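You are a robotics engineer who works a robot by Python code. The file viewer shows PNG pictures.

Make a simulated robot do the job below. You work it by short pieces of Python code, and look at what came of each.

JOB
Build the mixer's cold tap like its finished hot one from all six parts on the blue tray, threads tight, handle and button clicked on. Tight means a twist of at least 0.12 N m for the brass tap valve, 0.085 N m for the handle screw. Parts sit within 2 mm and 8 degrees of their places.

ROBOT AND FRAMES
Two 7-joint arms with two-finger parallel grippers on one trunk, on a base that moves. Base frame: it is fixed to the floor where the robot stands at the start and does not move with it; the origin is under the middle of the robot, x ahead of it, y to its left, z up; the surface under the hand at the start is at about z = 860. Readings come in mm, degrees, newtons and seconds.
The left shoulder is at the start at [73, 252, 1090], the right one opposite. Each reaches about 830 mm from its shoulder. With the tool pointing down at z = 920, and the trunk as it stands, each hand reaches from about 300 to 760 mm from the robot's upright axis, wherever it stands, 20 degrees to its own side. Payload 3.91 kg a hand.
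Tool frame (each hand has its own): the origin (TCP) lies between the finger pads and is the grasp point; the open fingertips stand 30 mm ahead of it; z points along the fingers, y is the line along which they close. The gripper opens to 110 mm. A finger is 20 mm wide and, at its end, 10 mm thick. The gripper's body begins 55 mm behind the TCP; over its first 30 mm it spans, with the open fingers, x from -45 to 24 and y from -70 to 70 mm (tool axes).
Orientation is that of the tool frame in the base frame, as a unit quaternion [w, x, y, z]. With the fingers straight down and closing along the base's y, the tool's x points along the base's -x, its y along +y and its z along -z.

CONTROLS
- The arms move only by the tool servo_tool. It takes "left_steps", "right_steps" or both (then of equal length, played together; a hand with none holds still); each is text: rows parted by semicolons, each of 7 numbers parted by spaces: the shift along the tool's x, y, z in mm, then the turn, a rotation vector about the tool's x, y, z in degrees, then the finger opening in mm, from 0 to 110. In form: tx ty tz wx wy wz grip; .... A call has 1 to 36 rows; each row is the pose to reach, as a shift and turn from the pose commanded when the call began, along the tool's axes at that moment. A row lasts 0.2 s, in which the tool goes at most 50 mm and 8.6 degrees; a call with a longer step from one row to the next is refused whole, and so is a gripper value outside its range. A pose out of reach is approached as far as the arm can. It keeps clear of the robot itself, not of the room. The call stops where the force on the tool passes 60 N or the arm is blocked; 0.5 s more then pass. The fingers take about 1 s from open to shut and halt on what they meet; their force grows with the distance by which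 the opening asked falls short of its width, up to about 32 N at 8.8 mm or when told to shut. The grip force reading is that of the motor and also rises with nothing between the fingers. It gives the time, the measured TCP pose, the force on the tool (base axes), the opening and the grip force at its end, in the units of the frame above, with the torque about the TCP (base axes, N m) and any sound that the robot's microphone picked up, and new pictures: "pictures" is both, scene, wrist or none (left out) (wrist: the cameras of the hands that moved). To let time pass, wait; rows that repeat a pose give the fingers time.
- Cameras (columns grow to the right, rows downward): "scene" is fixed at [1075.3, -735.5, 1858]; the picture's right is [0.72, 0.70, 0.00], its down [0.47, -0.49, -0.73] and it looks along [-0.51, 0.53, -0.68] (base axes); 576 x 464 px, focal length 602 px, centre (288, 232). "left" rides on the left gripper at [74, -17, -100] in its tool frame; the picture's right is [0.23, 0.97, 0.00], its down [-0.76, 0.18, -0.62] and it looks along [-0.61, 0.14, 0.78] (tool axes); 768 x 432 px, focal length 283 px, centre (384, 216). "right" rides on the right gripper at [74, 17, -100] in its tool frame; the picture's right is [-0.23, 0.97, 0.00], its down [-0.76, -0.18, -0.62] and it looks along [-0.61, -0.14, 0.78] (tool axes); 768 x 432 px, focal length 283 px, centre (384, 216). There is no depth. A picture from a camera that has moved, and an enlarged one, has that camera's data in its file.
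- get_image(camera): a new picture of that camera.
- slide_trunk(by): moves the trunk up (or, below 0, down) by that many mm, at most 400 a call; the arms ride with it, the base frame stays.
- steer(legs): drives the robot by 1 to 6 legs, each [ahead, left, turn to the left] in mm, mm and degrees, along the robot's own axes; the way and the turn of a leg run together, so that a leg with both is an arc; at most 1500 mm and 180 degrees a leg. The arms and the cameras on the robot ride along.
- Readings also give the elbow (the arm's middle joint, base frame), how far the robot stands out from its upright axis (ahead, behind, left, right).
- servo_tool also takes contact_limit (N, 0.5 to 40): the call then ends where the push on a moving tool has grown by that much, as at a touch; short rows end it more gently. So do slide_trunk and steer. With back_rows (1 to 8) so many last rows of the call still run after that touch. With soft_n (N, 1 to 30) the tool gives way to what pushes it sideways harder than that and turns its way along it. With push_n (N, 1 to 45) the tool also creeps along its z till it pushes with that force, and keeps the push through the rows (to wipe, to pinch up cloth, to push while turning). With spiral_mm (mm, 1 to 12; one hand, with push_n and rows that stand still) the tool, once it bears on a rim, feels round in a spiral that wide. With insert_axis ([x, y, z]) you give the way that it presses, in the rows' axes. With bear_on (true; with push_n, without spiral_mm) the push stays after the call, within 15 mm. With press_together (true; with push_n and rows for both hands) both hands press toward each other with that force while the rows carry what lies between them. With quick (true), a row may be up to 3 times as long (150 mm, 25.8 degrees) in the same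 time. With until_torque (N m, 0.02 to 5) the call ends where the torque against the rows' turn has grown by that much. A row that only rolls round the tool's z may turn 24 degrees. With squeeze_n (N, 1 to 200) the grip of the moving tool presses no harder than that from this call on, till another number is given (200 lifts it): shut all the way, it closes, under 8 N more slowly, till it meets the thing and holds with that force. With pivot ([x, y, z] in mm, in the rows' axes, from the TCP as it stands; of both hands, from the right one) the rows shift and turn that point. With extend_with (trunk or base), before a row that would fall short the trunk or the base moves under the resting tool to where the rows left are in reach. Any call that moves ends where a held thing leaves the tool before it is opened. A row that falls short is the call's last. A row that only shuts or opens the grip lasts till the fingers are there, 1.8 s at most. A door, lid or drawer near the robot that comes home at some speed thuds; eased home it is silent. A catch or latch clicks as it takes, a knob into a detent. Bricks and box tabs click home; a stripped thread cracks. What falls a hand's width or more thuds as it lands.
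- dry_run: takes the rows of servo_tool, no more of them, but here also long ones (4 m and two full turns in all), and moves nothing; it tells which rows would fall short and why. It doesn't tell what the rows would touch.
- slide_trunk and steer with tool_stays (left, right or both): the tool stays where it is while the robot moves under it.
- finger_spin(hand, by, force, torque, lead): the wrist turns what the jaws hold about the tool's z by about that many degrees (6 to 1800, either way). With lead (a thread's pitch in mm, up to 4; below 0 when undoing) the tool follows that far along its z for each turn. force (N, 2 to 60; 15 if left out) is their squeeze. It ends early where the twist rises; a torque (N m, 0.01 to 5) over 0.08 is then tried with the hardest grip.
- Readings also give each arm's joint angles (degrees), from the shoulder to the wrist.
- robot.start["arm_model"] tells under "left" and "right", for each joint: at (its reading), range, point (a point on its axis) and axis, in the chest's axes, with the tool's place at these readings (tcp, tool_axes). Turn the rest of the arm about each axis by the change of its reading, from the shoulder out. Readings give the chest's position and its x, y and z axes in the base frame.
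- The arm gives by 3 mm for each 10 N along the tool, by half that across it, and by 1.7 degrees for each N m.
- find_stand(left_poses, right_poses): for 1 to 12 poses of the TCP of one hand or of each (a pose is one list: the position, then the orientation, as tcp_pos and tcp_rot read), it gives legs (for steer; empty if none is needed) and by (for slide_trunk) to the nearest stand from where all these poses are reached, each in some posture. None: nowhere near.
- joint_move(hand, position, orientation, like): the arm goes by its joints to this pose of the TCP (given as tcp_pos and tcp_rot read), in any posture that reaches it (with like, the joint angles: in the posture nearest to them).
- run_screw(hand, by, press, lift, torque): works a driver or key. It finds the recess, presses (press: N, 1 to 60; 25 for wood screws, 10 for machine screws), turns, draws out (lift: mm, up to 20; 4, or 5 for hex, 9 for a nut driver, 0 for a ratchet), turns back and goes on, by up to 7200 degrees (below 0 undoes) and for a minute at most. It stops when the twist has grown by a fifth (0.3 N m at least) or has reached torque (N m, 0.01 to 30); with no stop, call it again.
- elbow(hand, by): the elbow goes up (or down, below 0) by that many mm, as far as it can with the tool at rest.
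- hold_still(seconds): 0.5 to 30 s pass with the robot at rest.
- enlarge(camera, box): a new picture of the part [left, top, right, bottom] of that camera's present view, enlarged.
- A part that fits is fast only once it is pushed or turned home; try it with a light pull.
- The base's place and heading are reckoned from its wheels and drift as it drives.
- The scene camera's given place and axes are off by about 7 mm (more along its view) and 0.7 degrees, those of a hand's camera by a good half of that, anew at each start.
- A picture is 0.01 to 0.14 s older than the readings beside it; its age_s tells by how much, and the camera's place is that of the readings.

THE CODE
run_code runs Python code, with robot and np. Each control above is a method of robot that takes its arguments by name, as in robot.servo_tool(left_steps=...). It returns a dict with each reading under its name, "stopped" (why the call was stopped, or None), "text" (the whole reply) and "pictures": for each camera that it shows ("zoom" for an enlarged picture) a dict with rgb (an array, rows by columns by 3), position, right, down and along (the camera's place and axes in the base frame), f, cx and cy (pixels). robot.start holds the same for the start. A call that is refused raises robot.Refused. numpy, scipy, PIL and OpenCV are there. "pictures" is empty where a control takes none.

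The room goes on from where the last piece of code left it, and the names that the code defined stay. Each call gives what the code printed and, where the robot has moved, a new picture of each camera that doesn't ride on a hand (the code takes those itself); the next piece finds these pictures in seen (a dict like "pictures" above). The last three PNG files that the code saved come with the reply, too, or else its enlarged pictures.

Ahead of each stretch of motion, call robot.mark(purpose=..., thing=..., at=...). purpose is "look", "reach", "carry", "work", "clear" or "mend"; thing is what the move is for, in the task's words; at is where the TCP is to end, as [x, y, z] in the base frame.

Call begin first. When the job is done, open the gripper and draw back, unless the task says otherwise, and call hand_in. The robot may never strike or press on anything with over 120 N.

Request:
begin()

```text
The code runs in /workdir/runs/start0.
time: 0.0
left_tcp_pos: [330.1, 155.8, 1205.2]
left_tcp_rot: [0.0, 0.0, 1.0, -0.001]
left_contact_force: [-0.1, 0.0, -0.7]
left_ft_torque: [0.01, -0.04, -0.02]
left_width: 109.7
left_grip_force: 0.0
left_joint angles: [153.1, 36.5, -68.7, 111.1, 133.0, -114.0, 89.4]
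left_elbow: [307.2, 429.7, 1253.9]
right_tcp_pos: [392.4, -180.1, 1173.1]
right_tcp_rot: [-0.001, 0.001, 1.0, 0.0]
right_contact_force: [0.0, -0.2, 0.2]
right_ft_torque: [0.02, 0.0, 0.0]
right_width: 110.1
right_grip_force: 0.1
right_joint angles: [146.3, 39.4, -71.1, 107.5, -57.5, 115.2, -101.0]
right_elbow: [315.9, -440.6, 1218.4]
trunk travel left (down, up): [-354.0, 160.0]
robot x, y, heading: [0.6, -0.6, 0.1]
stands out: [438.0, 305.0, 500.0, 514.0]
chest position: [55.0, 0.1, 1098.9]
chest axes: [[0.8618, 0.0, -0.5073], [0.0, 1.0, 0.0], [0.5073, 0.0, 0.8618]]
at 0 s; pictures: scene
```

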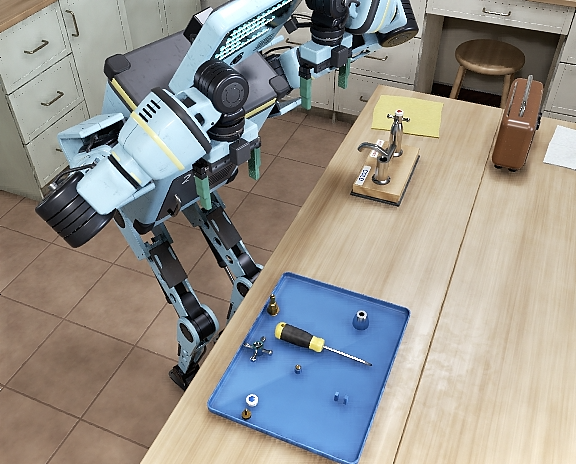

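```python
from PIL import Image
import json
print(robot.start.keys())
print(robot.start['arm_model'])
def save(p,name):
    Image.fromarray(np.asarray(p['rgb']).astype(np.uint8)).save(name)
r=robot.enlarge(camera='scene',box=[200,260,420,464]); print(r['text']); Z1=r['pictures']['zoom']; save(Z1,'z1.png')
print({k:v for k,v in Z1.items() if k!='rgb'},Z1['rgb'].shape)
r=robot.enlarge(camera='scene',box=[335,95,445,215]); Z2=r['pictures']['zoom']; save(Z2,'z2.png')
r=robot.get_image(camera='right'); R0=r['pictures']['right']; save(R0,'r0.png')
```

```text
dict_keys(['stopped', 'text', 'time', 'left_tcp_pos', 'left_tcp_rot', 'left_contact_force', 'left_ft_torque', 'left_width', 'left_grip_force', 'left_joint angles', 'left_elbow', 'right_tcp_pos', 'right_tcp_rot', 'right_contact_force', 'right_ft_torque', 'right_width', 'right_grip_force', 'right_joint angles', 'right_elbow', 'trunk travel left (down, up)', 'robot x, y, heading', 'stands out', 'chest position', 'chest axes', 'pictures', 'arm_model'])
{'left': {'at': [153.13, 36.53, -68.69, 111.09, 132.97, -114.05, 89.42], 'range': [[-66.0, 170.0], [-23.0, 147.0], [-147.0, 147.0], [2.0, 144.0], [-164.0, 164.0], [-115.0, 115.0], [-172.0, 172.0]], 'point': [[20.0, 182.0, 0.0], [20.0, 252.0, 0.0], [56.3, 311.4, 71.6], [138.7, 427.6, 258.3], [128.5, 346.5, 320.6], [86.8, 155.9, 395.1], [114.7, 155.8, 347.7]], 'axis': [[0.0, -1.0, 0.0], [-0.892, 0.0, 0.452], [-0.3632, -0.5952, -0.7168], [0.9288, -0.292, -0.2281], [0.1993, 0.9126, -0.3569], [-0.8617, -0.0102, -0.5073], [-0.5073, 0.0013, 0.8618]], 'slides': [False, False, False, False, False, False, False], 'tcp': [183.2, 155.6, 231.4], 'tool_axes': [[-0.8618, -0.0001, -0.5073], [0.0006, 1.0, -0.0012], [0.5073, -0.0013, -0.8618]]}, 'right': {'at': [146.27, 39.43, -71.14, 107.54, -57.48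, 115.16, -100.98], 'range': [[-66.0, 170.0], [-23.0, 147.0], [-147.0, 147.0], [2.0, 144.0], [-164.0, 164.0], [-115.0, 115.0], [-172.0, 172.0]], 'point': [[20.0, -182.0, 0.0], [20.0, -252.0, 0.0], [62.8, -315.4, 64.1], [164.7, -441.4, 234.2], [171.0, -365.7, 303.3], [156.9, -180.1, 398.2], [184.8, -180.0, 350.8]], 'axis': [[0.0, -1.0, 0.0], [0.8316, 0.0, -0.5554], [0.429, -0.6351, 0.6424], [-0.901, -0.2497, 0.3548], [-0.0674, 0.8884, 0.4541], [-0.8458, 0.1906, -0.4984], [0.5077, 0.0002, -0.8615]], 'slides': [False, False, False, False, False, False, False], 'tcp': [253.3, -180.0, 234.5], 'tool_axes': [[-0.8615, 0.0002, -0.5077], [0.0001, 1.0, 0.0003], [0.5077, 0.0002, -0.8615]]}}
2.27 times; it has an f, cx and cy of its own
{'position': array([1075.3, -735.5, 1858. ]), 'right': array([0.7185, 0.6955, 0.    ]), 'down': array([ 0.4734, -0.4891, -0.7325]), 'along': array([-0.5095,  0.5264, -0.6807]), 'f': 1370.2, 'cx': 238.0, 'cy': -63.7, 'age_s': 0.12} (464, 576, 3)
at 0 s; pictures: z1.png, z2.png, r0.png
```

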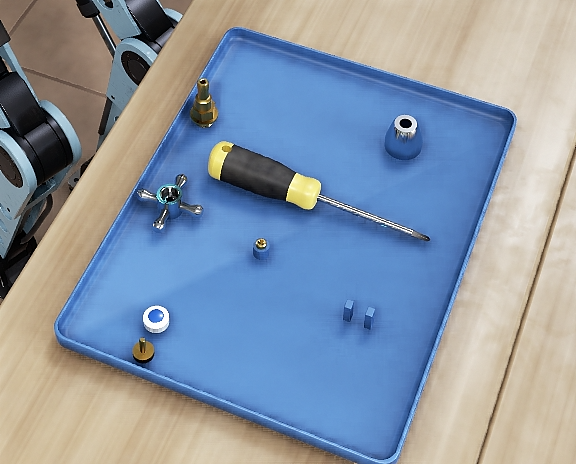

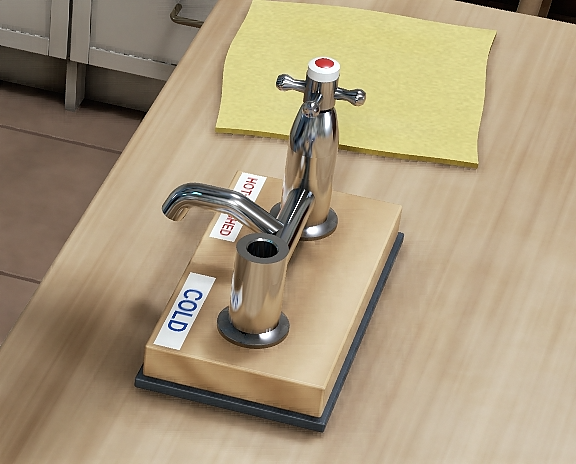

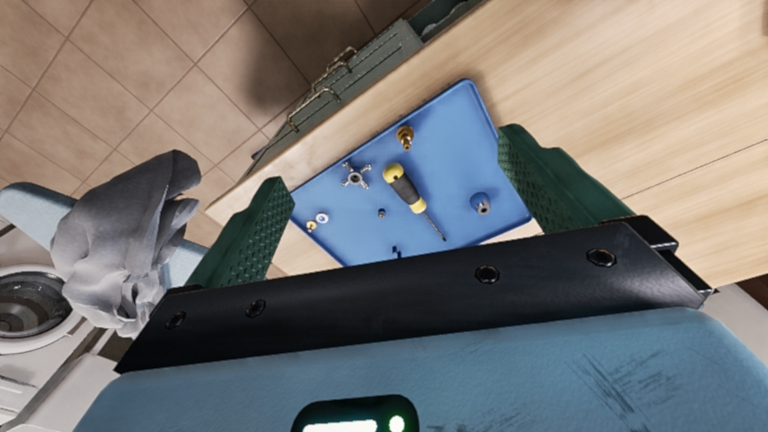

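```python
def zoom(cam,box,name=None):
    p=robot.enlarge(camera=cam,box=[int(round(b)) for b in box])['pictures']['zoom']
    if name: save(p,name)
    return p
def zc(cam,u,v,name=None,w=None):
    w=w or (96 if cam=='scene' else 128); h=w*(464/576 if cam=='scene' else 432/768)
    return zoom(cam,[u-w/2,v-h/2,u+w/2,v+h/2],name)
Za=zc('scene',275,325,'za.png')
Zb=zc('scene',275,392,'zb.png')
Zc=zc('scene',345,340,'zc.png')
```

```text
at 0 s; pictures: za.png, zb.png, zc.png
```

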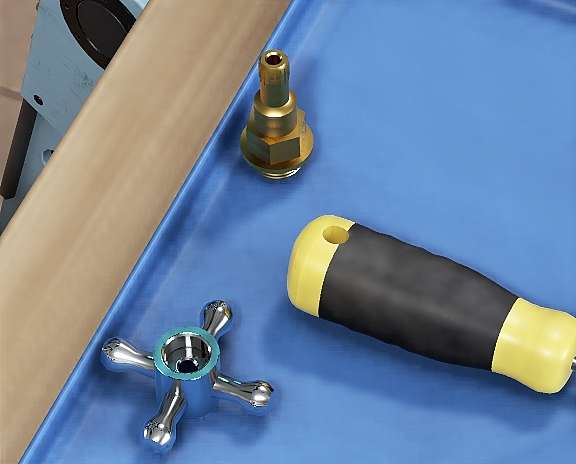

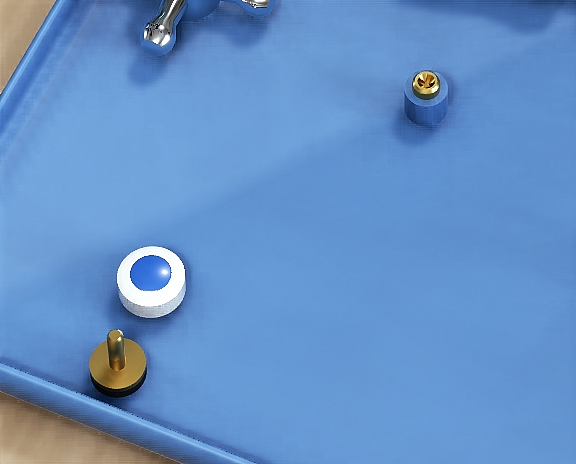

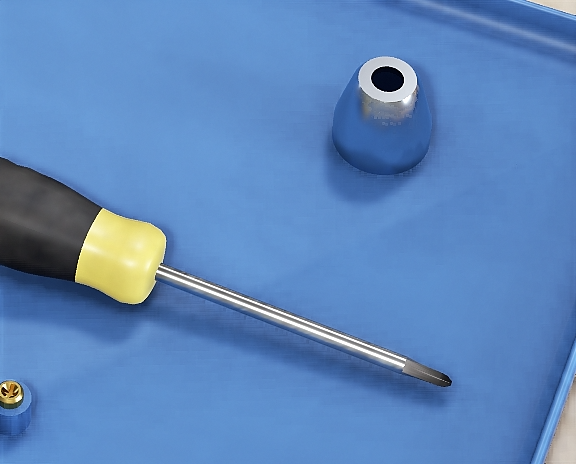

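```python
Zd=zc('scene',385,170,'zd.png')
Ze=zc('scene',395,135,'ze.png')
L0=robot.get_image(camera='left')['pictures']['left']; save(L0,'l0.png')
```

```text
at 0 s; pictures: zd.png, ze.png, l0.png
```

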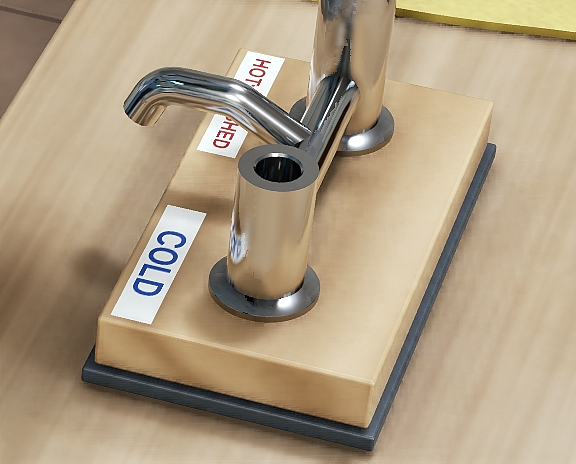

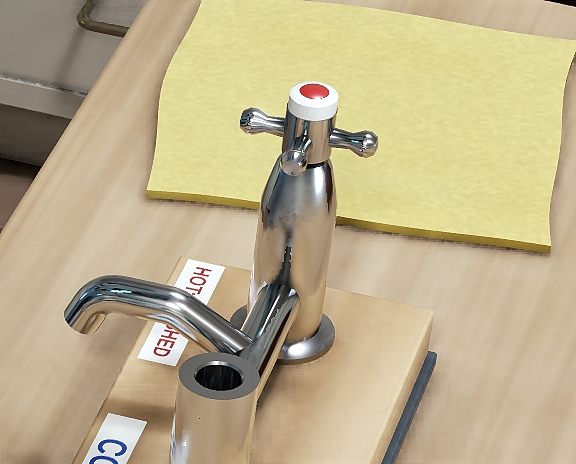

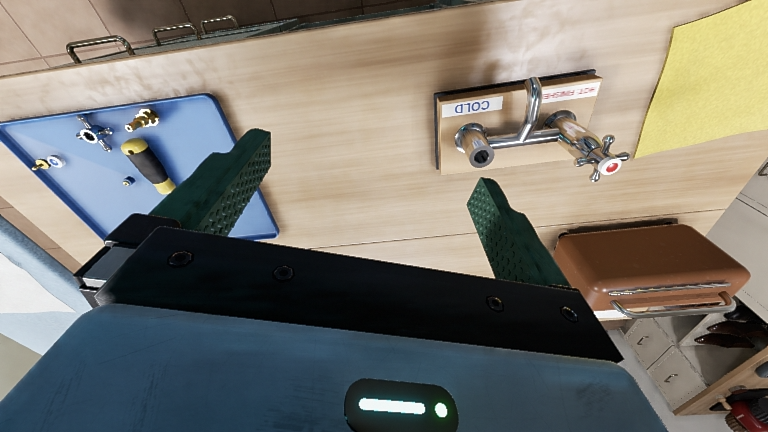

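```python
np.set_printoptions(precision=2,suppress=True)
def ray(p,u,v):
    d=np.array(p['along'])+np.array(p['right'])*(u-p['cx'])/p['f']+np.array(p['down'])*(v-p['cy'])/p['f']
    return np.array(p['position'],float),d/np.linalg.norm(d)
def onz(p,u,v,z):
    o,d=ray(p,u,v); return o+d*(z-o[2])/d[2]
def proj(p,X):
    d=np.array(X,float)-np.array(p['position']); z=d@np.array(p['along'])
    return np.array([p['cx']+p['f']*(d@np.array(p['right']))/z, p['cy']+p['f']*(d@np.array(p['down']))/z])
def tri(*obs):
    A=np.zeros((3,3));b=np.zeros(3)
    rs=[ray(*o) for o in obs]
    for o,d in rs:
        M=np.eye(3)-np.outer(d,d);A+=M;b+=M@o
    X=np.linalg.solve(A,b)
    return X,np.array([np.linalg.norm(np.cross(X-o,d)) for o,d in rs])
S0=robot.start['pictures']['scene']
for n,(u,v) in dict(t1=(285,272),t2=(410,310),t3=(358,464),t4=(207,407),tab1=(380,86),tab2=(142,463),m1=(351,195),m2=(398,206),m3=(420,155)).items():
    print(n,onz(S0,u,v,860))
print({k:v for k,v in L0.items() if k!='rgb'})
print({k:v for k,v in R0.items() if k!='rgb'})
La=zoom('left',[420,60,660,195],'la.png')
Ra=zoom('right',[280,115,530,256],'ra.png')
Lb=zoom('left',[10,90,210,202],'lb.png')
```

```text
t1 [416.24 -64.37 860.  ]
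t2 [685.79  41.65 860.  ]
t3 [ 822.7  -301.34  860.  ]
t4 [ 551.91 -410.69  860.  ]
tab1 [ 54.82 754.37 860.  ]
tab2 [ 554.18 -558.77  860.  ]
m1 [347.75 252.25 860.  ]
m2 [462.23 301.59 860.  ]
m3 [373.94 524.72 860.  ]
{'position': array([ 257.2,  138.5, 1305.4]), 'right': array([-0.23,  0.97, -0.  ]), 'down': array([0.76, 0.18, 0.62]), 'along': array([ 0.61,  0.14, -0.78]), 'f': 282.9, 'cx': 384.0, 'cy': 216.0, 'age_s': 0.044}
{'position': array([ 319.1, -163.5, 1272.1]), 'right': array([0.23, 0.97, 0.  ]), 'down': array([ 0.76, -0.18,  0.62]), 'along': array([ 0.61, -0.14, -0.78]), 'f': 282.9, 'cx': 384.0, 'cy': 216.0, 'age_s': 0.025}
at 0 s; pictures: la.png, ra.png, lb.png
```

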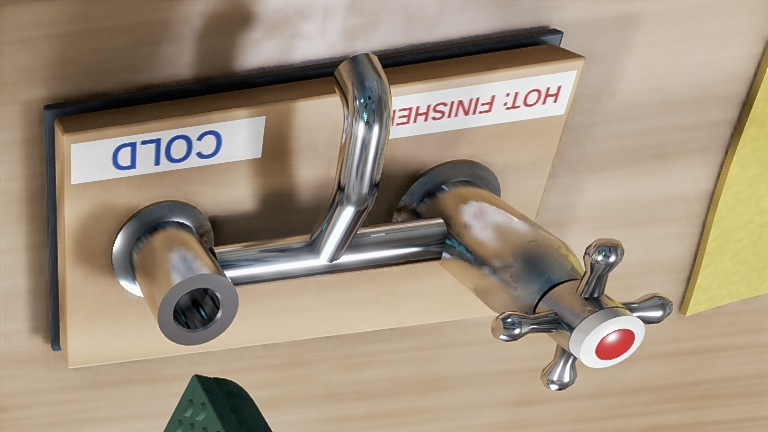

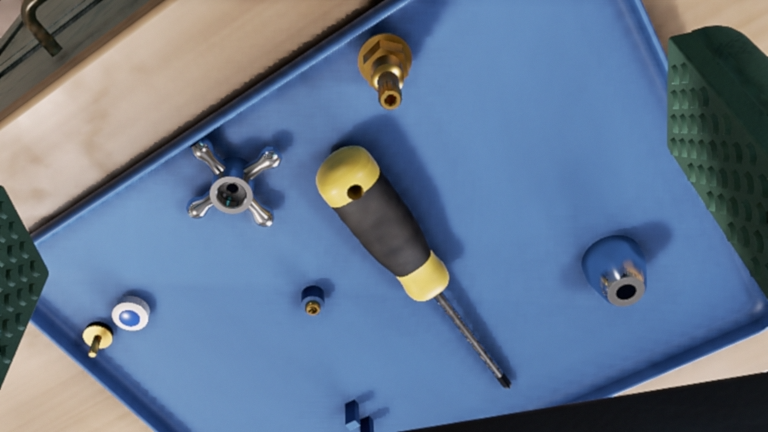

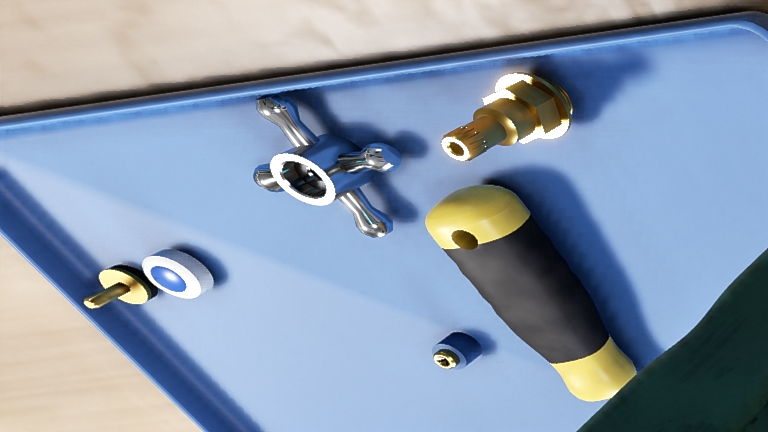

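```python
obs={
'valve_top':[(Za,274,59),(Ra,390.5,100),(Lb,456,148)],
'handle_top':[(Za,186.5,352),(Ra,230.5,195),(Lb,303,179)],
'screw_top':[(Zb,426,80),(Ra,313,308.5),(Lb,445,359)],
'button_top':[(Zb,151,274),(Ra,129,317.5),(Lb,170,276)],
'washer_tip':[(Zb,115,334),(Ra,92,354),(Lb,89,303)],
'shroud_top':[(Zc,387.5,79),(Ra,626,291.5)],
'driver_tip':[(Zc,451,382),(Ra,508,386)],
'driver_hole':[(Za,335.5,235),(Ra,355,192),(Lb,464,240)],
'cold_top':[(Zd,278,168),(La,198,309)],
'hot_top':[(Ze,313.5,92),(La,614,344)],
}
for k,o in obs.items(): print(k,*tri(*o))
print(Za['f'],Ra['f'],Lb['f'],La['f'])
```

```text
valve_top [ 484.82 -171.87  922.36] [1.12 1.21 1.9 ]
handle_top [ 533.15 -262.08  888.96] [1.49 1.78 2.86]
screw_top [ 620.24 -239.95  881.89] [2.15 2.23 3.93]
button_top [ 605.61 -348.08  876.65] [1.92 2.67 4.26]
washer_tip [ 618.41 -374.32  888.61] [1.87 2.9  4.36]
shroud_top [636.3  -65.97 897.72] [0.38 0.38]
driver_tip [ 719.15 -132.88  871.69] [0.87 0.87]
driver_hole [ 540.12 -198.83  899.32] [1.59 1.79 2.76]
cold_top [395.13 303.96 968.89] [3.47 3.47]
hot_top [ 349.17  418.89 1033.02] [4.88 4.88]
3583.7 866.7 1086.2 905.2
at 0 s; pictures: none, as the robot has not moved
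```

```python
from scipy.spatial.transform import Rotation as Rot
def q2R(q): return Rot.from_quat([q[1],q[2],q[3],q[0]]).as_matrix()
def R2q(R):
    q=Rot.from_matrix(R).as_quat(); return [float(q[3]),float(q[0]),float(q[1]),float(q[2])]
def Rz(a): return Rot.from_euler('z',a,degrees=True).as_matrix()
RD=np.diag([-1.,1,-1])
def down(yaw): return Rz(yaw)@RD
def zat(cam,base,X,name=None,w=None):
    u,v=proj(base,X); return zc(cam,u,v,name,w)
Lc=zat('left',L0,[395,304,960],'lc.png')
Ld=zat('left',L0,[349,419,1010],'ld.png')
Zk=zoom('scene',[120,170,330,400],'zk.png')
for n,(u,v),y in [('rknee',(197,325),-160),('rkneefront',(218,328),-110),('lknee',(247,283),60),('rfoot',(180,378),-150)]:
    o,d=ray(S0,u,v); print(n,o+d*(y-o[1])/d[1])
def P(x,y,z,yaw): return [x,y,z]+R2q(down(yaw))
r=robot.find_stand(right_poses=[P(618,-374,912,21),P(636,-66,910,21),P(395,304,1000,21),P(395,304,1100,21)],left_poses=[P(395,304,1215,0)])
print(r['text'])
r=robot.find_stand(right_poses=[P(618,-374,912,21),P(636,-66,910,21),P(395,304,1000,21),P(395,304,1100,21)])
print(r['text'])
```

```text
rknee [ 168.43 -160.    537.04]
rkneefront [ 194.74 -110.    501.24]
lknee [133.18  60.   508.01]
rfoot [  -7.29 -150.     83.46]
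legs: [[0.0, 75.0, 0.0], [0.0, 0.0, 15.0]]
by: 0.0
legs: [[0.0, 75.0, 0.0], [0.0, 0.0, 30.0]]
by: 0.0
at 0 s; pictures: scene, lc.png, ld.png, zk.png
```

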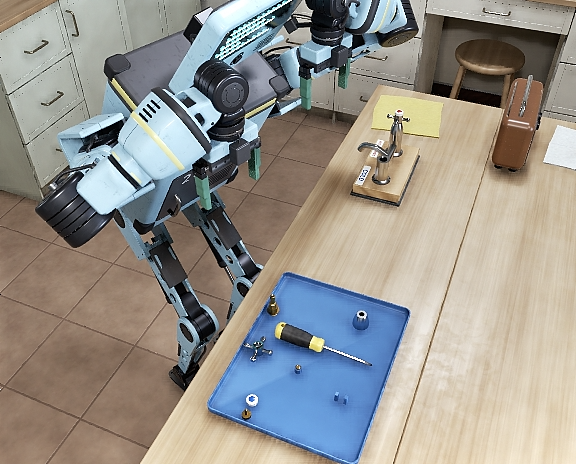

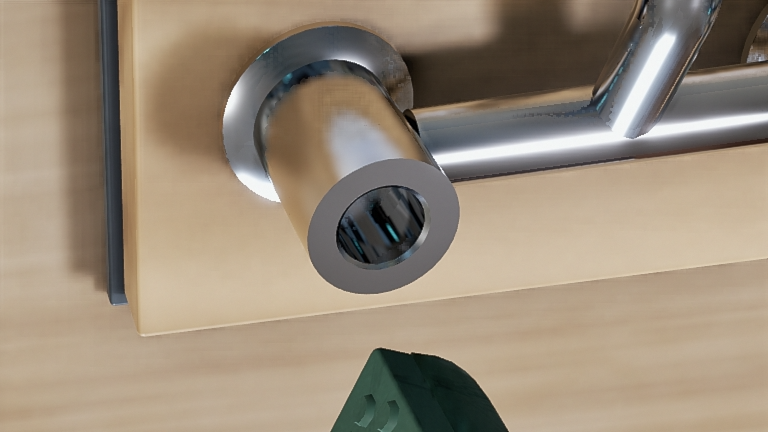

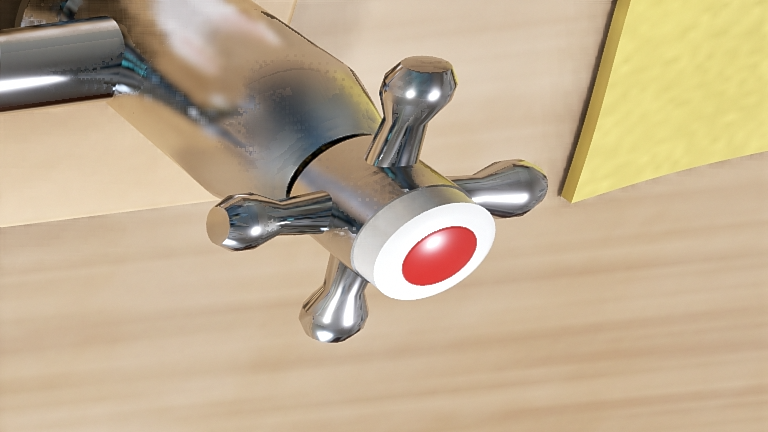

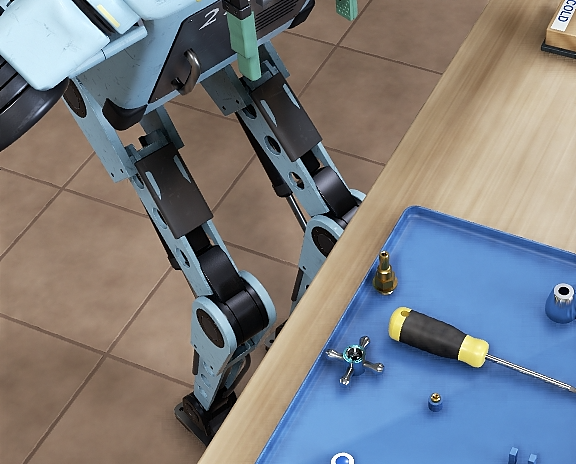

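```python
from scipy.optimize import least_squares
AM=robot.start['arm_model']
def fk(h,q):
    m=AM[h]; R=np.eye(3); t=np.zeros(3); pts=[]
    for i in range(7):
        a=np.array(m['axis'][i]);a=a/np.linalg.norm(a); p=np.array(m['point'][i])
        pts.append(R@p+t)
        Ri=Rot.from_rotvec(a*np.radians(q[i]-m['at'][i])).as_matrix()
        t=t+R@(p-Ri@p); R=R@Ri
    return R@np.array(m['tcp'])+t, R@np.array(m['tool_axes']).T, np.array(pts)
C0=np.array(robot.start['chest position']); CA0=np.array(robot.start['chest axes']).T
for h in ['left','right']:
    p,R,pts=fk(h,robot.start[h+'_joint angles']); print(C0+CA0@p, CA0@R, (CA0@pts.T).T+C0)
def chest_for(x,y,hd,dz=0):
    return Rz(hd)@C0+np.array([x,y,dz]), Rz(hd)@CA0
def ik(h,p,R,ch,q0=None,w=0.02):
    C,CA=ch; pc=CA.T@(np.array(p)-C); Rc=CA.T@R
    rg=np.array(AM[h]['range']); mid=rg.mean(1); half=(rg[:,1]-rg[:,0])/2
    q0=np.clip(AM[h]['at'] if q0 is None else q0,rg[:,0]+1,rg[:,1]-1)
    def f(q):
        a,b,_=fk(h,q)
        return np.r_[a-pc, 200*Rot.from_matrix(b@Rc.T).as_rotvec(), w*10*((q-mid)/half)**3]
    s=least_squares(f,q0,bounds=(rg[:,0],rg[:,1]),max_nfev=60)
    return s.x, np.linalg.norm(s.fun[:6])
for st in [(0,75,21),(-10,60,21),(0,50,28)]:
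    ch=chest_for(*st); print(st, 'n.p',0.935*st[0]+0.355*st[1])
    for h,p,yaw in [('right',(618,-374,912),21),('right',(636,-66,910),21),('right',(485,-172,910),21),('right',(395,304,1000),21),('right',(395,304,1100),21),('left',(395,304,1215),0)]:
        q,e=ik(h,p,down(yaw),ch); sh=ch[0]+ch[1]@np.array(AM[h]['point'][1])
        print(' ',h,p,q.round(0),round(e,1),'d',round(np.linalg.norm(np.array(p)+[0,0,190]-sh)))
```

```text
[ 330.19  155.4  1205.15] [[-1.  0. -0.]
 [ 0.  1. -0.]
 [ 0. -0. -1.]] [[  72.24  182.1  1088.75]
 [  72.24  252.1  1088.75]
 [ 139.89  311.46 1132.03]
 [ 305.73  427.55 1251.06]
 [ 328.54  346.41 1309.87]
 [ 330.36  155.76 1395.13]
 [ 330.3   155.64 1340.13]]
[ 392.29 -179.86 1172.92] [[-1. -0.  0.]
 [-0.  1.  0.]
 [-0.  0. -1.]] [[  72.24 -181.9  1088.75]
 [  72.24 -251.9  1088.75]
 [ 141.65 -315.26 1122.33]
 [ 315.76 -441.16 1217.37]
 [ 356.18 -365.49 1273.81]
 [ 392.07 -179.95 1362.9 ]
 [ 392.12 -179.85 1307.89]]
(0, 75, 21) n.p 26.625
  right (618, -374, 912) [ 170.   89. -138.   90.  -94.   91. -172.] 33.8 d 519
  right (636, -66, 910) [ 123.   57.  -92.   93.  -88.   90. -144.] 0.0 d 483
  right (485, -172, 910) [  94.   88.  -61.  129.  -89.   93. -139.] 0.0 d 330
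  right (395, 304, 1000) [137.   2. -92.  86. -73.  89. -96.] 0.0 d 509
  right (395, 304, 1100) [ 147.   -0.  -88.   77.  -64.   97. -100.] 0.0 d 537
  left (395, 304, 1215) [ 156.   19.  -83.   81.  122. -111.   50.] 0.0 d 525
(-10, 60, 21) n.p 11.949999999999996
  right (618, -374, 912) [ 170.   86. -141.   89.  -91.   88. -172.] 29.4 d 521
  right (636, -66, 910) [ 122.   54.  -90.   90.  -89.   91. -144.] 0.0 d 495
  right (485, -172, 910) [ 105.   84.  -71.  127.  -89.   93. -137.] 0.0 d 338
  right (395, 304, 1000) [137.  -1. -93.  81. -73.  90. -99.] 0.0 d 526
  right (395, 304, 1100) [ 147.   -3.  -89.   72.  -65.   98. -104.] 0.0 d 554
  left (395, 304, 1215) [ 156.   19.  -85.   79.  122. -111.   47.] 0.0 d 532
(0, 50, 28) n.p 17.75
  right (618, -374, 912) [  99.  101.  -71.   95.  -90.   88. -172.] 26.8 d 496
  right (636, -66, 910) [ 121.   66.  -89.   99.  -89.   92. -140.] 0.0 d 460
  right (485, -172, 910) [  68.  101.  -41.  134.  -85.   82. -136.] 0.0 d 305
  right (395, 304, 1000) [137.   7. -93.  88. -73.  90. -92.] 0.0 d 501
  right (395, 304, 1100) [147.   5. -89.  79. -65.  97. -96.] 0.0 d 531
  left (395, 304, 1215) [ 156.   12.  -84.   73.  121. -111.   41.] 0.0 d 550
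at 0 s; pictures: none, as the robot has not moved
```

```python
import cv2
from scipy import ndimage as ndi
def projN(p,X):
    d=np.asarray(X,float)-np.array(p['position']); z=d@np.array(p['along'])
    return np.stack([p['cx']+p['f']*(d@np.array(p['right']))/z, p['cy']+p['f']*(d@np.array(p['down']))/z],-1)
def samp(p,X):
    uv=(projN(p,X)-0.5).astype(np.float32)
    return cv2.remap(np.asarray(p['rgb']).astype(np.float32),uv[...,0],uv[...,1],cv2.INTER_LINEAR)
def rect(p,c,half=25,n=380):
    g=(np.arange(n)+.5-n/2)*2*half/n
    X=np.stack(np.broadcast_arrays(c[0]+g[None,:],c[1]-g[:,None],c[2]),-1)
    return samp(p,X).clip(0,255).astype(np.uint8)
def fitcirc(p,c,r,band=1.5,arc=(0,360),it=3):
    c=np.array(c,float); th=np.radians(np.linspace(arc[0],arc[1],120,endpoint=False))
    e=np.stack([np.cos(th),np.sin(th),0*th],-1)
    for k in range(it):
        b=band*(0.6**k); s=np.linspace(-b,b,61)
        I=samp(p,c+e[:,None,:]*(r+s)[None,:,None])
        G=np.linalg.norm(ndi.gaussian_filter1d(I,2.0,axis=1,order=1),axis=2)
        j=G.argmax(1); pts=c[:2]+e[:,:2]*(r+s[j])[:,None]
        sol=least_squares(lambda x:np.linalg.norm(pts-x[:2],axis=1)-x[2],[c[0],c[1],r],loss='cauchy',f_scale=0.1)
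        c[:2]=sol.x[:2]; r=sol.x[2]
    return c,r,np.median(np.abs(sol.fun))
def showfits(items,name,half=22,n=300,cols=4):
    ims=[]
    for p,c,rs in items:
        hf=half or max(np.atleast_1d(rs))*1.8
        im=np.ascontiguousarray(rect(p,c,hf,n))
        for r in np.atleast_1d(rs):
            for a in range(0,360,12):
                cv2.circle(im,(int(round(n/2-.5+r*n/2/hf*np.cos(np.radians(a)))),int(round(n/2-.5+r*n/2/hf*np.sin(np.radians(a))))),1,(255,0,0),-1)
        ims.append(im)
    while len(ims)%cols: ims.append(np.zeros_like(ims[0]))
    Image.fromarray(np.vstack([np.hstack(ims[i:i+cols]) for i in range(0,len(ims),cols)])).save(name)
est={k:tri(*o)[0] for k,o in obs.items()}
PRE={}
for k,X in est.items():
    for cam,b in [('left',L0),('right',R0),('scene',S0)]:
        u,v=proj(b,X-[0,0,8]); H,W=b['rgb'].shape[:2]
        if 10<u<W-10 and 10<v<H-10:
            w=96 if cam=='scene' else 128; h=w*H/W
            PRE[k,cam]=zc(cam,np.clip(u,w/2,W-w/2),np.clip(v,h/2,H-h/2))
items=[]
for k,r0 in [('cold_top',17),('handle_top',11.5),('shroud_top',10.5),('button_top',11.5)]:
    for (p,u,v) in obs[k]:
        cam='scene' if p['rgb'].shape[1]==576 else ('right' if p is Ra else 'left')
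        c,r,e=fitcirc(PRE[k,cam],onz(p,u,v,est[k][2]),r0); print(k,cam,c,round(r,2),round(e,3)); items.append((PRE[k,cam],c,r))
showfits(items,'fits.png')
Image.fromarray(np.vstack([PRE['valve_top','left']['rgb'],PRE['valve_top','right']['rgb']])).save('valve.png')
Image.fromarray(np.vstack([PRE['washer_tip','left']['rgb'],PRE['washer_tip','right']['rgb']])).save('washer.png')
```

```text
cold_top scene [395.34 308.88 968.89] 16.88 0.128
cold_top left [393.48 300.81 968.89] 16.16 0.051
handle_top scene [ 535.04 -262.41  888.96] 10.89 0.103
handle_top right [ 534.13 -260.02  888.96] 10.97 0.049
handle_top left [ 532.09 -264.89  888.96] 10.98 0.065
shroud_top scene [636.46 -65.63 897.72] 10.07 0.062
shroud_top right [636.39 -66.28 897.72] 10.0 0.084
button_top scene [ 608.27 -348.42  876.65] 10.55 0.039
button_top right [ 606.68 -344.97  876.65] 10.51 0.047
button_top left [ 603.6  -351.19  876.65] 10.46 0.084
at 0 s; pictures: fits.png, valve.png, washer.png
```

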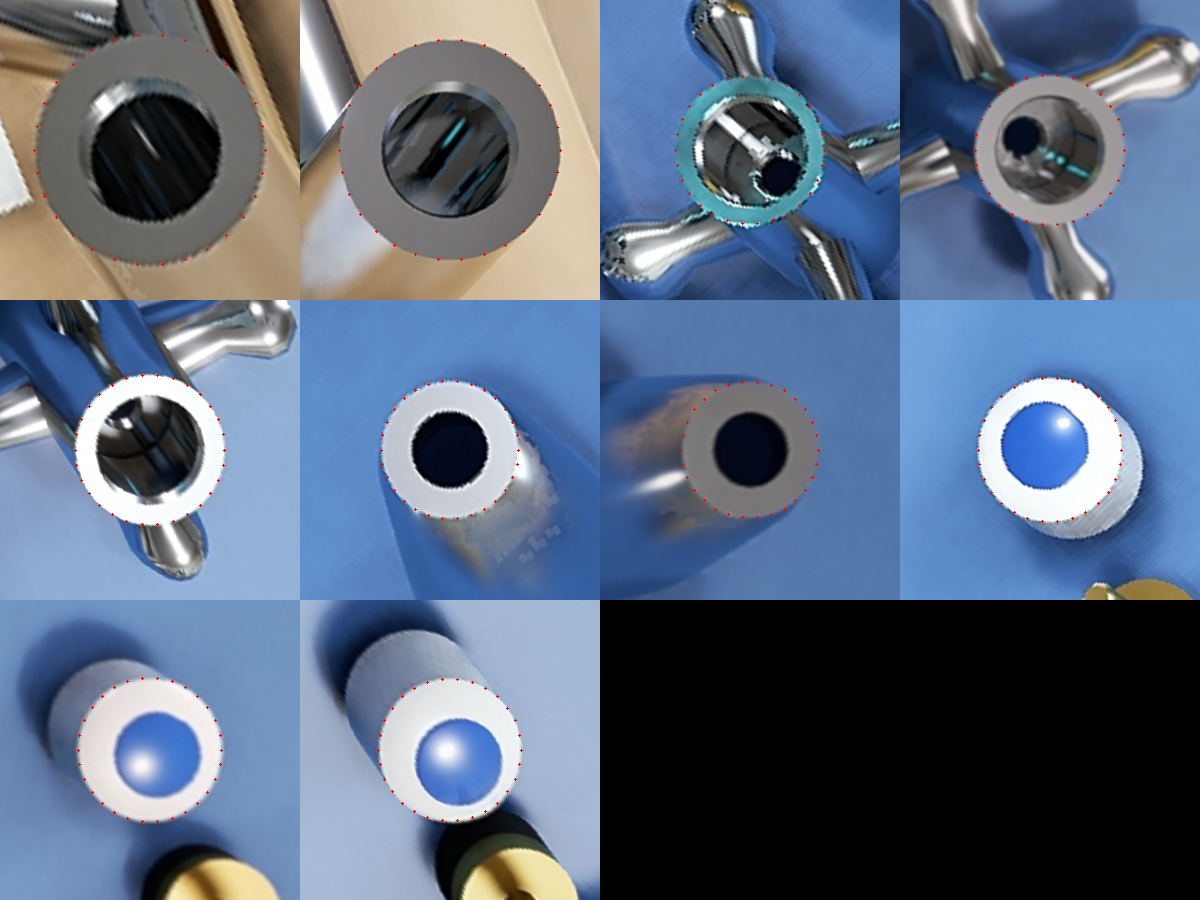

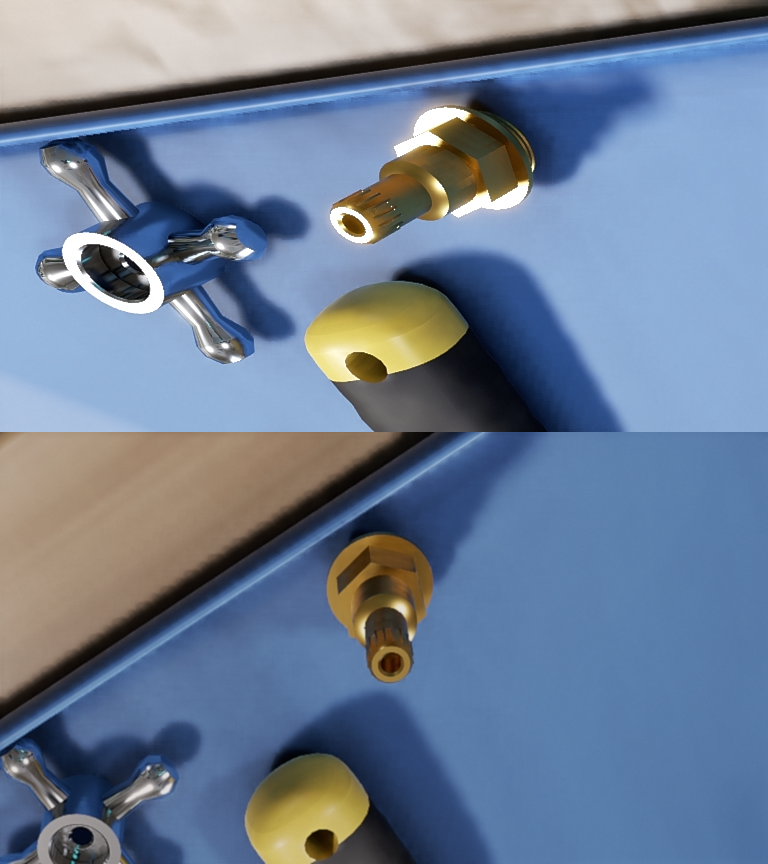

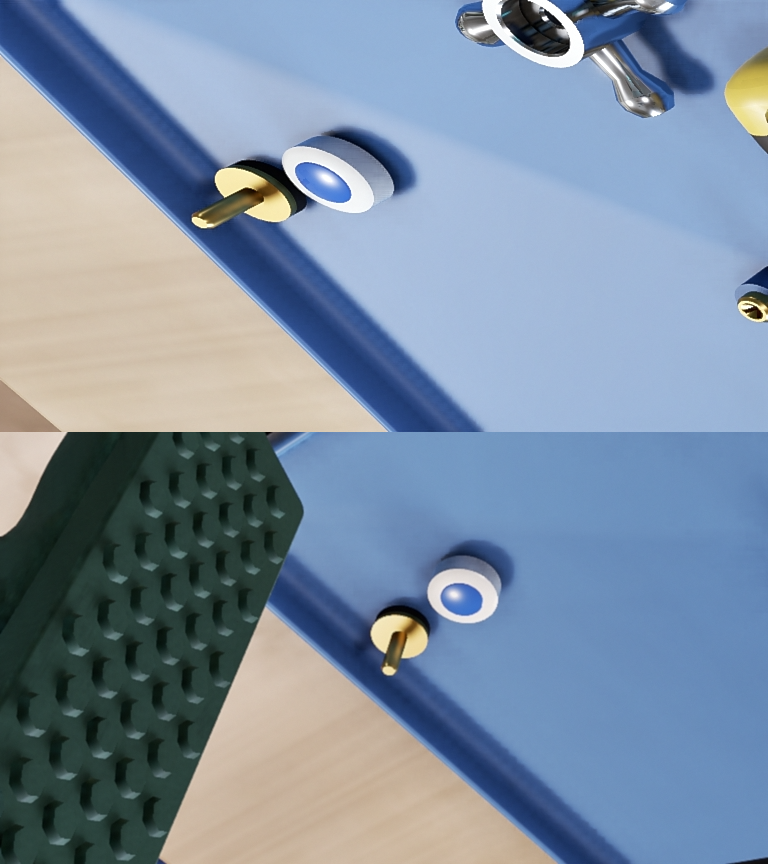

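```python
robot.mark(purpose='reach',thing='tap washer on the blue tray',at=[431,70,1173])
ST=robot.steer(legs=[[15,74,24]])
print(ST['text'])
L1=robot.get_image(camera='left')['pictures']['left']; save(L1,'l1.png')
R1=robot.get_image(camera='right')['pictures']['right']; save(R1,'r1.png')
np.set_printoptions(precision=4,suppress=True)
print({k:v for k,v in L1.items() if k!='rgb'})
print({k:v for k,v in R1.items() if k!='rgb'})
print(ST['right_tcp_pos'],ST['right_tcp_rot'])
np.set_printoptions(precision=2,suppress=True)
```

```text
time: 2.0
left_tcp_pos: [237.6, 350.7, 1206.3]
left_tcp_rot: [0.0, -0.207, 0.978, -0.001]
left_contact_force: [0.1, -0.1, -0.4]
left_ft_torque: [-0.02, -0.01, -0.01]
left_width: 109.7
left_grip_force: 0.1
left_joint angles: [153.1, 36.5, -68.7, 111.1, 133.0, -114.1, 89.4]
left_elbow: [104.7, 585.9, 1253.9]
right_tcp_pos: [430.3, 68.6, 1172.4]
right_tcp_rot: [0.0, -0.207, 0.978, 0.0]
right_contact_force: [-0.7, -0.3, -0.2]
right_ft_torque: [0.01, -0.02, -0.01]
right_width: 110.1
right_grip_force: 0.1
right_joint angles: [146.3, 39.4, -71.1, 107.5, -57.5, 115.2, -101.0]
right_elbow: [470.2, -202.2, 1219.1]
trunk travel left (down, up): [-354.0, 160.0]
robot x, y, heading: [-2.7, 75.6, 23.9]
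stands out: [438.0, 305.0, 500.0, 513.0]
chest position: [48.4, 96.5, 1098.8]
chest axes: [[0.7875, 0.3498, -0.5074], [-0.4062, 0.9138, -0.0004], [0.4635, 0.2064, 0.8617]]
{'position': array([ 178.6,  304.8, 1306.2]), 'right': array([-0.6036,  0.7973,  0.0005]), 'down': array([0.6237, 0.4719, 0.6232]), 'along': array([ 0.4967,  0.3764, -0.7821]), 'f': 282.9, 'cx': 384.0, 'cy': 216.0, 'age_s': 0.046}
{'position': array([ 356.6,   53.3, 1272.5]), 'right': array([-0.1867,  0.9824,  0.0001]), 'down': array([0.7679, 0.1459, 0.6238]), 'along': array([ 0.6129,  0.1165, -0.7816]), 'f': 282.9, 'cx': 384.0, 'cy': 216.0, 'age_s': 0.026}
[430.3, 68.6, 1172.4] [0.0, -0.207, 0.978, 0.0]
at 2 s; pictures: scene, l1.png, r1.png
```

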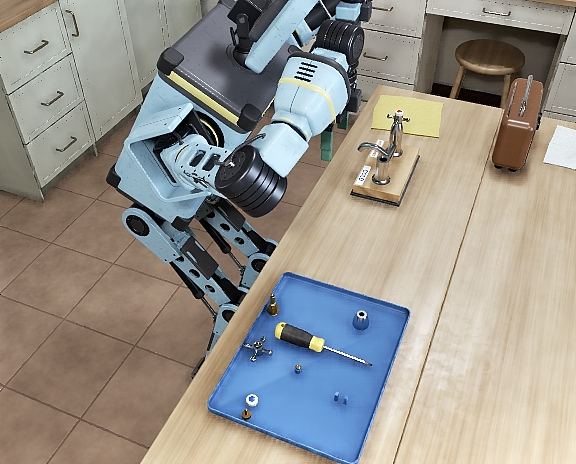

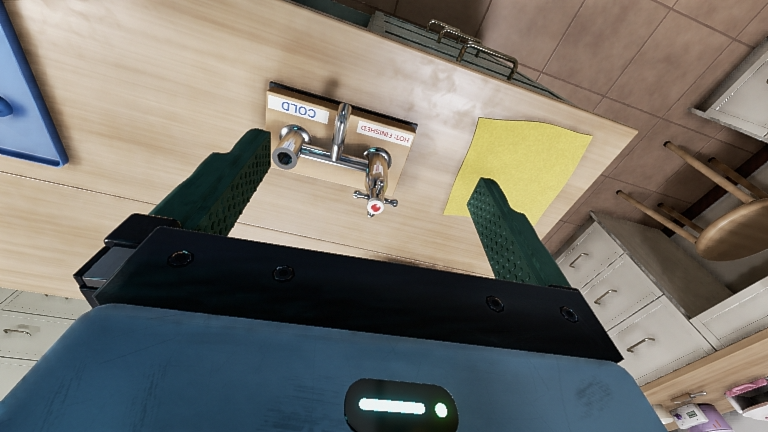

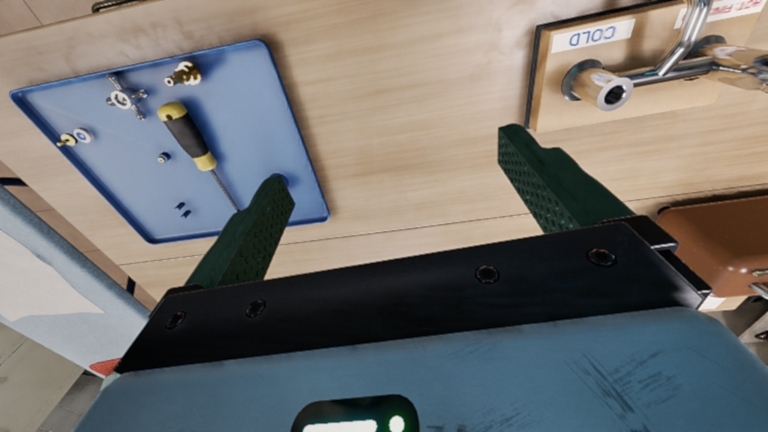

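```python
def camR(p):
    M=np.stack([p['right'],p['down'],p['along']],1); U,_,Vt=np.linalg.svd(M); return U@Vt
def hough(p,c,r,rng=10):
    half=rng+r+2; n=int(2*half*8); im=cv2.GaussianBlur(rect(p,c,half,n).astype(np.float32),(0,0),1.5)
    gx=np.stack([cv2.Sobel(im[...,k],cv2.CV_32F,1,0) for k in range(3)],-1); gy=np.stack([cv2.Sobel(im[...,k],cv2.CV_32F,0,1) for k in range(3)],-1)
    s=n/(2*half); m=int(rng*s); best=(-1,)
    for rr in r*np.array([.95,.975,1,1.025,1.05]):
        acc=np.zeros((2*m,2*m))
        for a in np.radians(np.arange(0,360,6)):
            dx=int(round(rr*s*np.cos(a)));dy=int(round(rr*s*np.sin(a))); sl=(slice(n//2-m+dy,n//2+m+dy),slice(n//2-m+dx,n//2+m+dx))
            g=np.linalg.norm(gx[sl]*np.cos(a)+gy[sl]*np.sin(a),axis=2); t=np.linalg.norm(-gx[sl]*np.sin(a)+gy[sl]*np.cos(a),axis=2)
            acc+=np.sqrt(np.clip(g-2*t,0,80))
        j=np.unravel_index(acc.argmax(),acc.shape)
        if acc.max()>best[0]: best=(acc.max(),np.array([c[0]+(j[1]-m+.5)/s,c[1]-(j[0]-m+.5)/s,c[2]]),rr)
    return best[1],best[2]
VIEWS={};OBS={}
def addview(vid,cam,p,pre=False): VIEWS[vid]=dict(cam=cam,pos=np.array(p['position'],float),R=camR(p),pre=pre)
def addobs(vid,k,p,c=None,r=None,uv=None,sig=0.5):
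    if uv is None: uv=proj(p,c)
    OBS[vid,k]=dict(n=np.array([(uv[0]-p['cx'])/p['f'],(uv[1]-p['cy'])/p['f']]),rho=None if r is None else r/((np.array(c)-p['position'])@np.array(p['along'])),sig=sig/p['f'])
addview('S','scene',S0,True);addview('L0','left',L0,True);addview('R0','right',R0,True);addview('L1','left',L1);addview('R1','right',R1)
RAD=dict(cold_top=16.6,handle_top=11,shroud_top=10,button_top=10.5,hot_top=10.3,washer_disc=8.6,valve_top=3.6)
est['washer_disc']=est['washer_tip']-[0,0,16]; est['cold_top']=np.array([400,300,958.]); est['hot_top']=np.array([354,417,1022.])
def zsafe(cam,b,X,w=None):
    u,v=proj(b,X); H,W=b['rgb'].shape[:2]
    if not(5<u<W-5 and 5<v<H-5): return None
    w=w or (96 if cam=='scene' else 128); h=w*H/W
    return zc(cam,np.clip(u,w/2,W-w/2),np.clip(v,h/2,H-h/2),w=w)
items=[];names=[]
PIC={}
for vid,cam,ks in [('S','scene',list(RAD)),('L0','left',['cold_top','hot_top','handle_top','button_top','washer_disc','valve_top']),('R0','right',['shroud_top','handle_top','button_top','washer_disc','valve_top']),('L1','left',['cold_top','hot_top']),('R1','right',['cold_top','handle_top','button_top','washer_disc','valve_top'])]:
    for k in ks:
        p=PRE[k.replace('disc','tip'),cam] if VIEWS[vid]['pre'] else zsafe(cam,{'L1':L1,'R1':R1}[vid],est[k])
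        PIC[vid,k]=p
        c,r=hough(p,est[k],RAD[k],12 if k!='valve_top' else 6); c,r,e=fitcirc(p,c,r,0.7)
        print(len(items),vid,k,c,round(r,2),round(e,3)); items.append((p,c,r)); addobs(vid,k,p,c,r)
showfits(items,'fits.png',half=None,n=200,cols=7)
```

```text
0 S cold_top [405.56 293.38 958.  ] 16.92 0.136
1 S handle_top [ 535.07 -262.4   888.96] 10.88 0.102
2 S shroud_top [636.45 -65.62 897.72] 10.06 0.067
3 S button_top [ 608.27 -348.42  876.65] 10.54 0.05
4 S hot_top [ 364.98  427.77 1022.  ] 10.13 0.125
5 S washer_disc [ 620.82 -374.49  872.61] 8.62 0.062
6 S valve_top [ 485.58 -171.39  922.36] 3.61 0.128
7 L0 cold_top [397.88 306.07 958.  ] 16.68 0.051
8 L0 hot_top [ 350.19  422.23 1022.  ] 10.2 0.059
9 L0 handle_top [ 532.1  -264.89  888.96] 10.97 0.08
10 L0 button_top [ 603.66 -351.23  876.65] 10.48 0.095
11 L0 washer_disc [ 617.23 -379.07  872.61] 8.63 0.071
12 L0 valve_top [ 484.88 -174.62  922.36] 3.56 0.112
13 R0 shroud_top [636.37 -66.26 897.72] 10.0 0.095
14 R0 handle_top [ 534.11 -260.02  888.96] 10.96 0.052
15 R0 button_top [ 606.67 -344.96  876.65] 10.52 0.058
16 R0 washer_disc [ 620.38 -371.73  872.61] 8.74 0.07
17 R0 valve_top [ 486.21 -170.21  922.36] 3.56 0.117
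18 L1 cold_top [402.06 305.16 958.  ] 16.85 0.047
19 L1 hot_top [ 354.27  424.85 1022.  ] 10.36 0.036
20 R1 cold_top [396.35 310.3  958.  ] 17.1 0.039
21 R1 handle_top [ 531.31 -263.74  888.96] 10.91 0.057
22 R1 button_top [ 602.45 -348.92  876.65] 10.39 0.064
23 R1 washer_disc [ 615.66 -376.17  872.61] 8.59 0.064
24 R1 valve_top [ 482.93 -173.71  922.36] 3.56 0.11
at 2 s; pictures: fits.png
```

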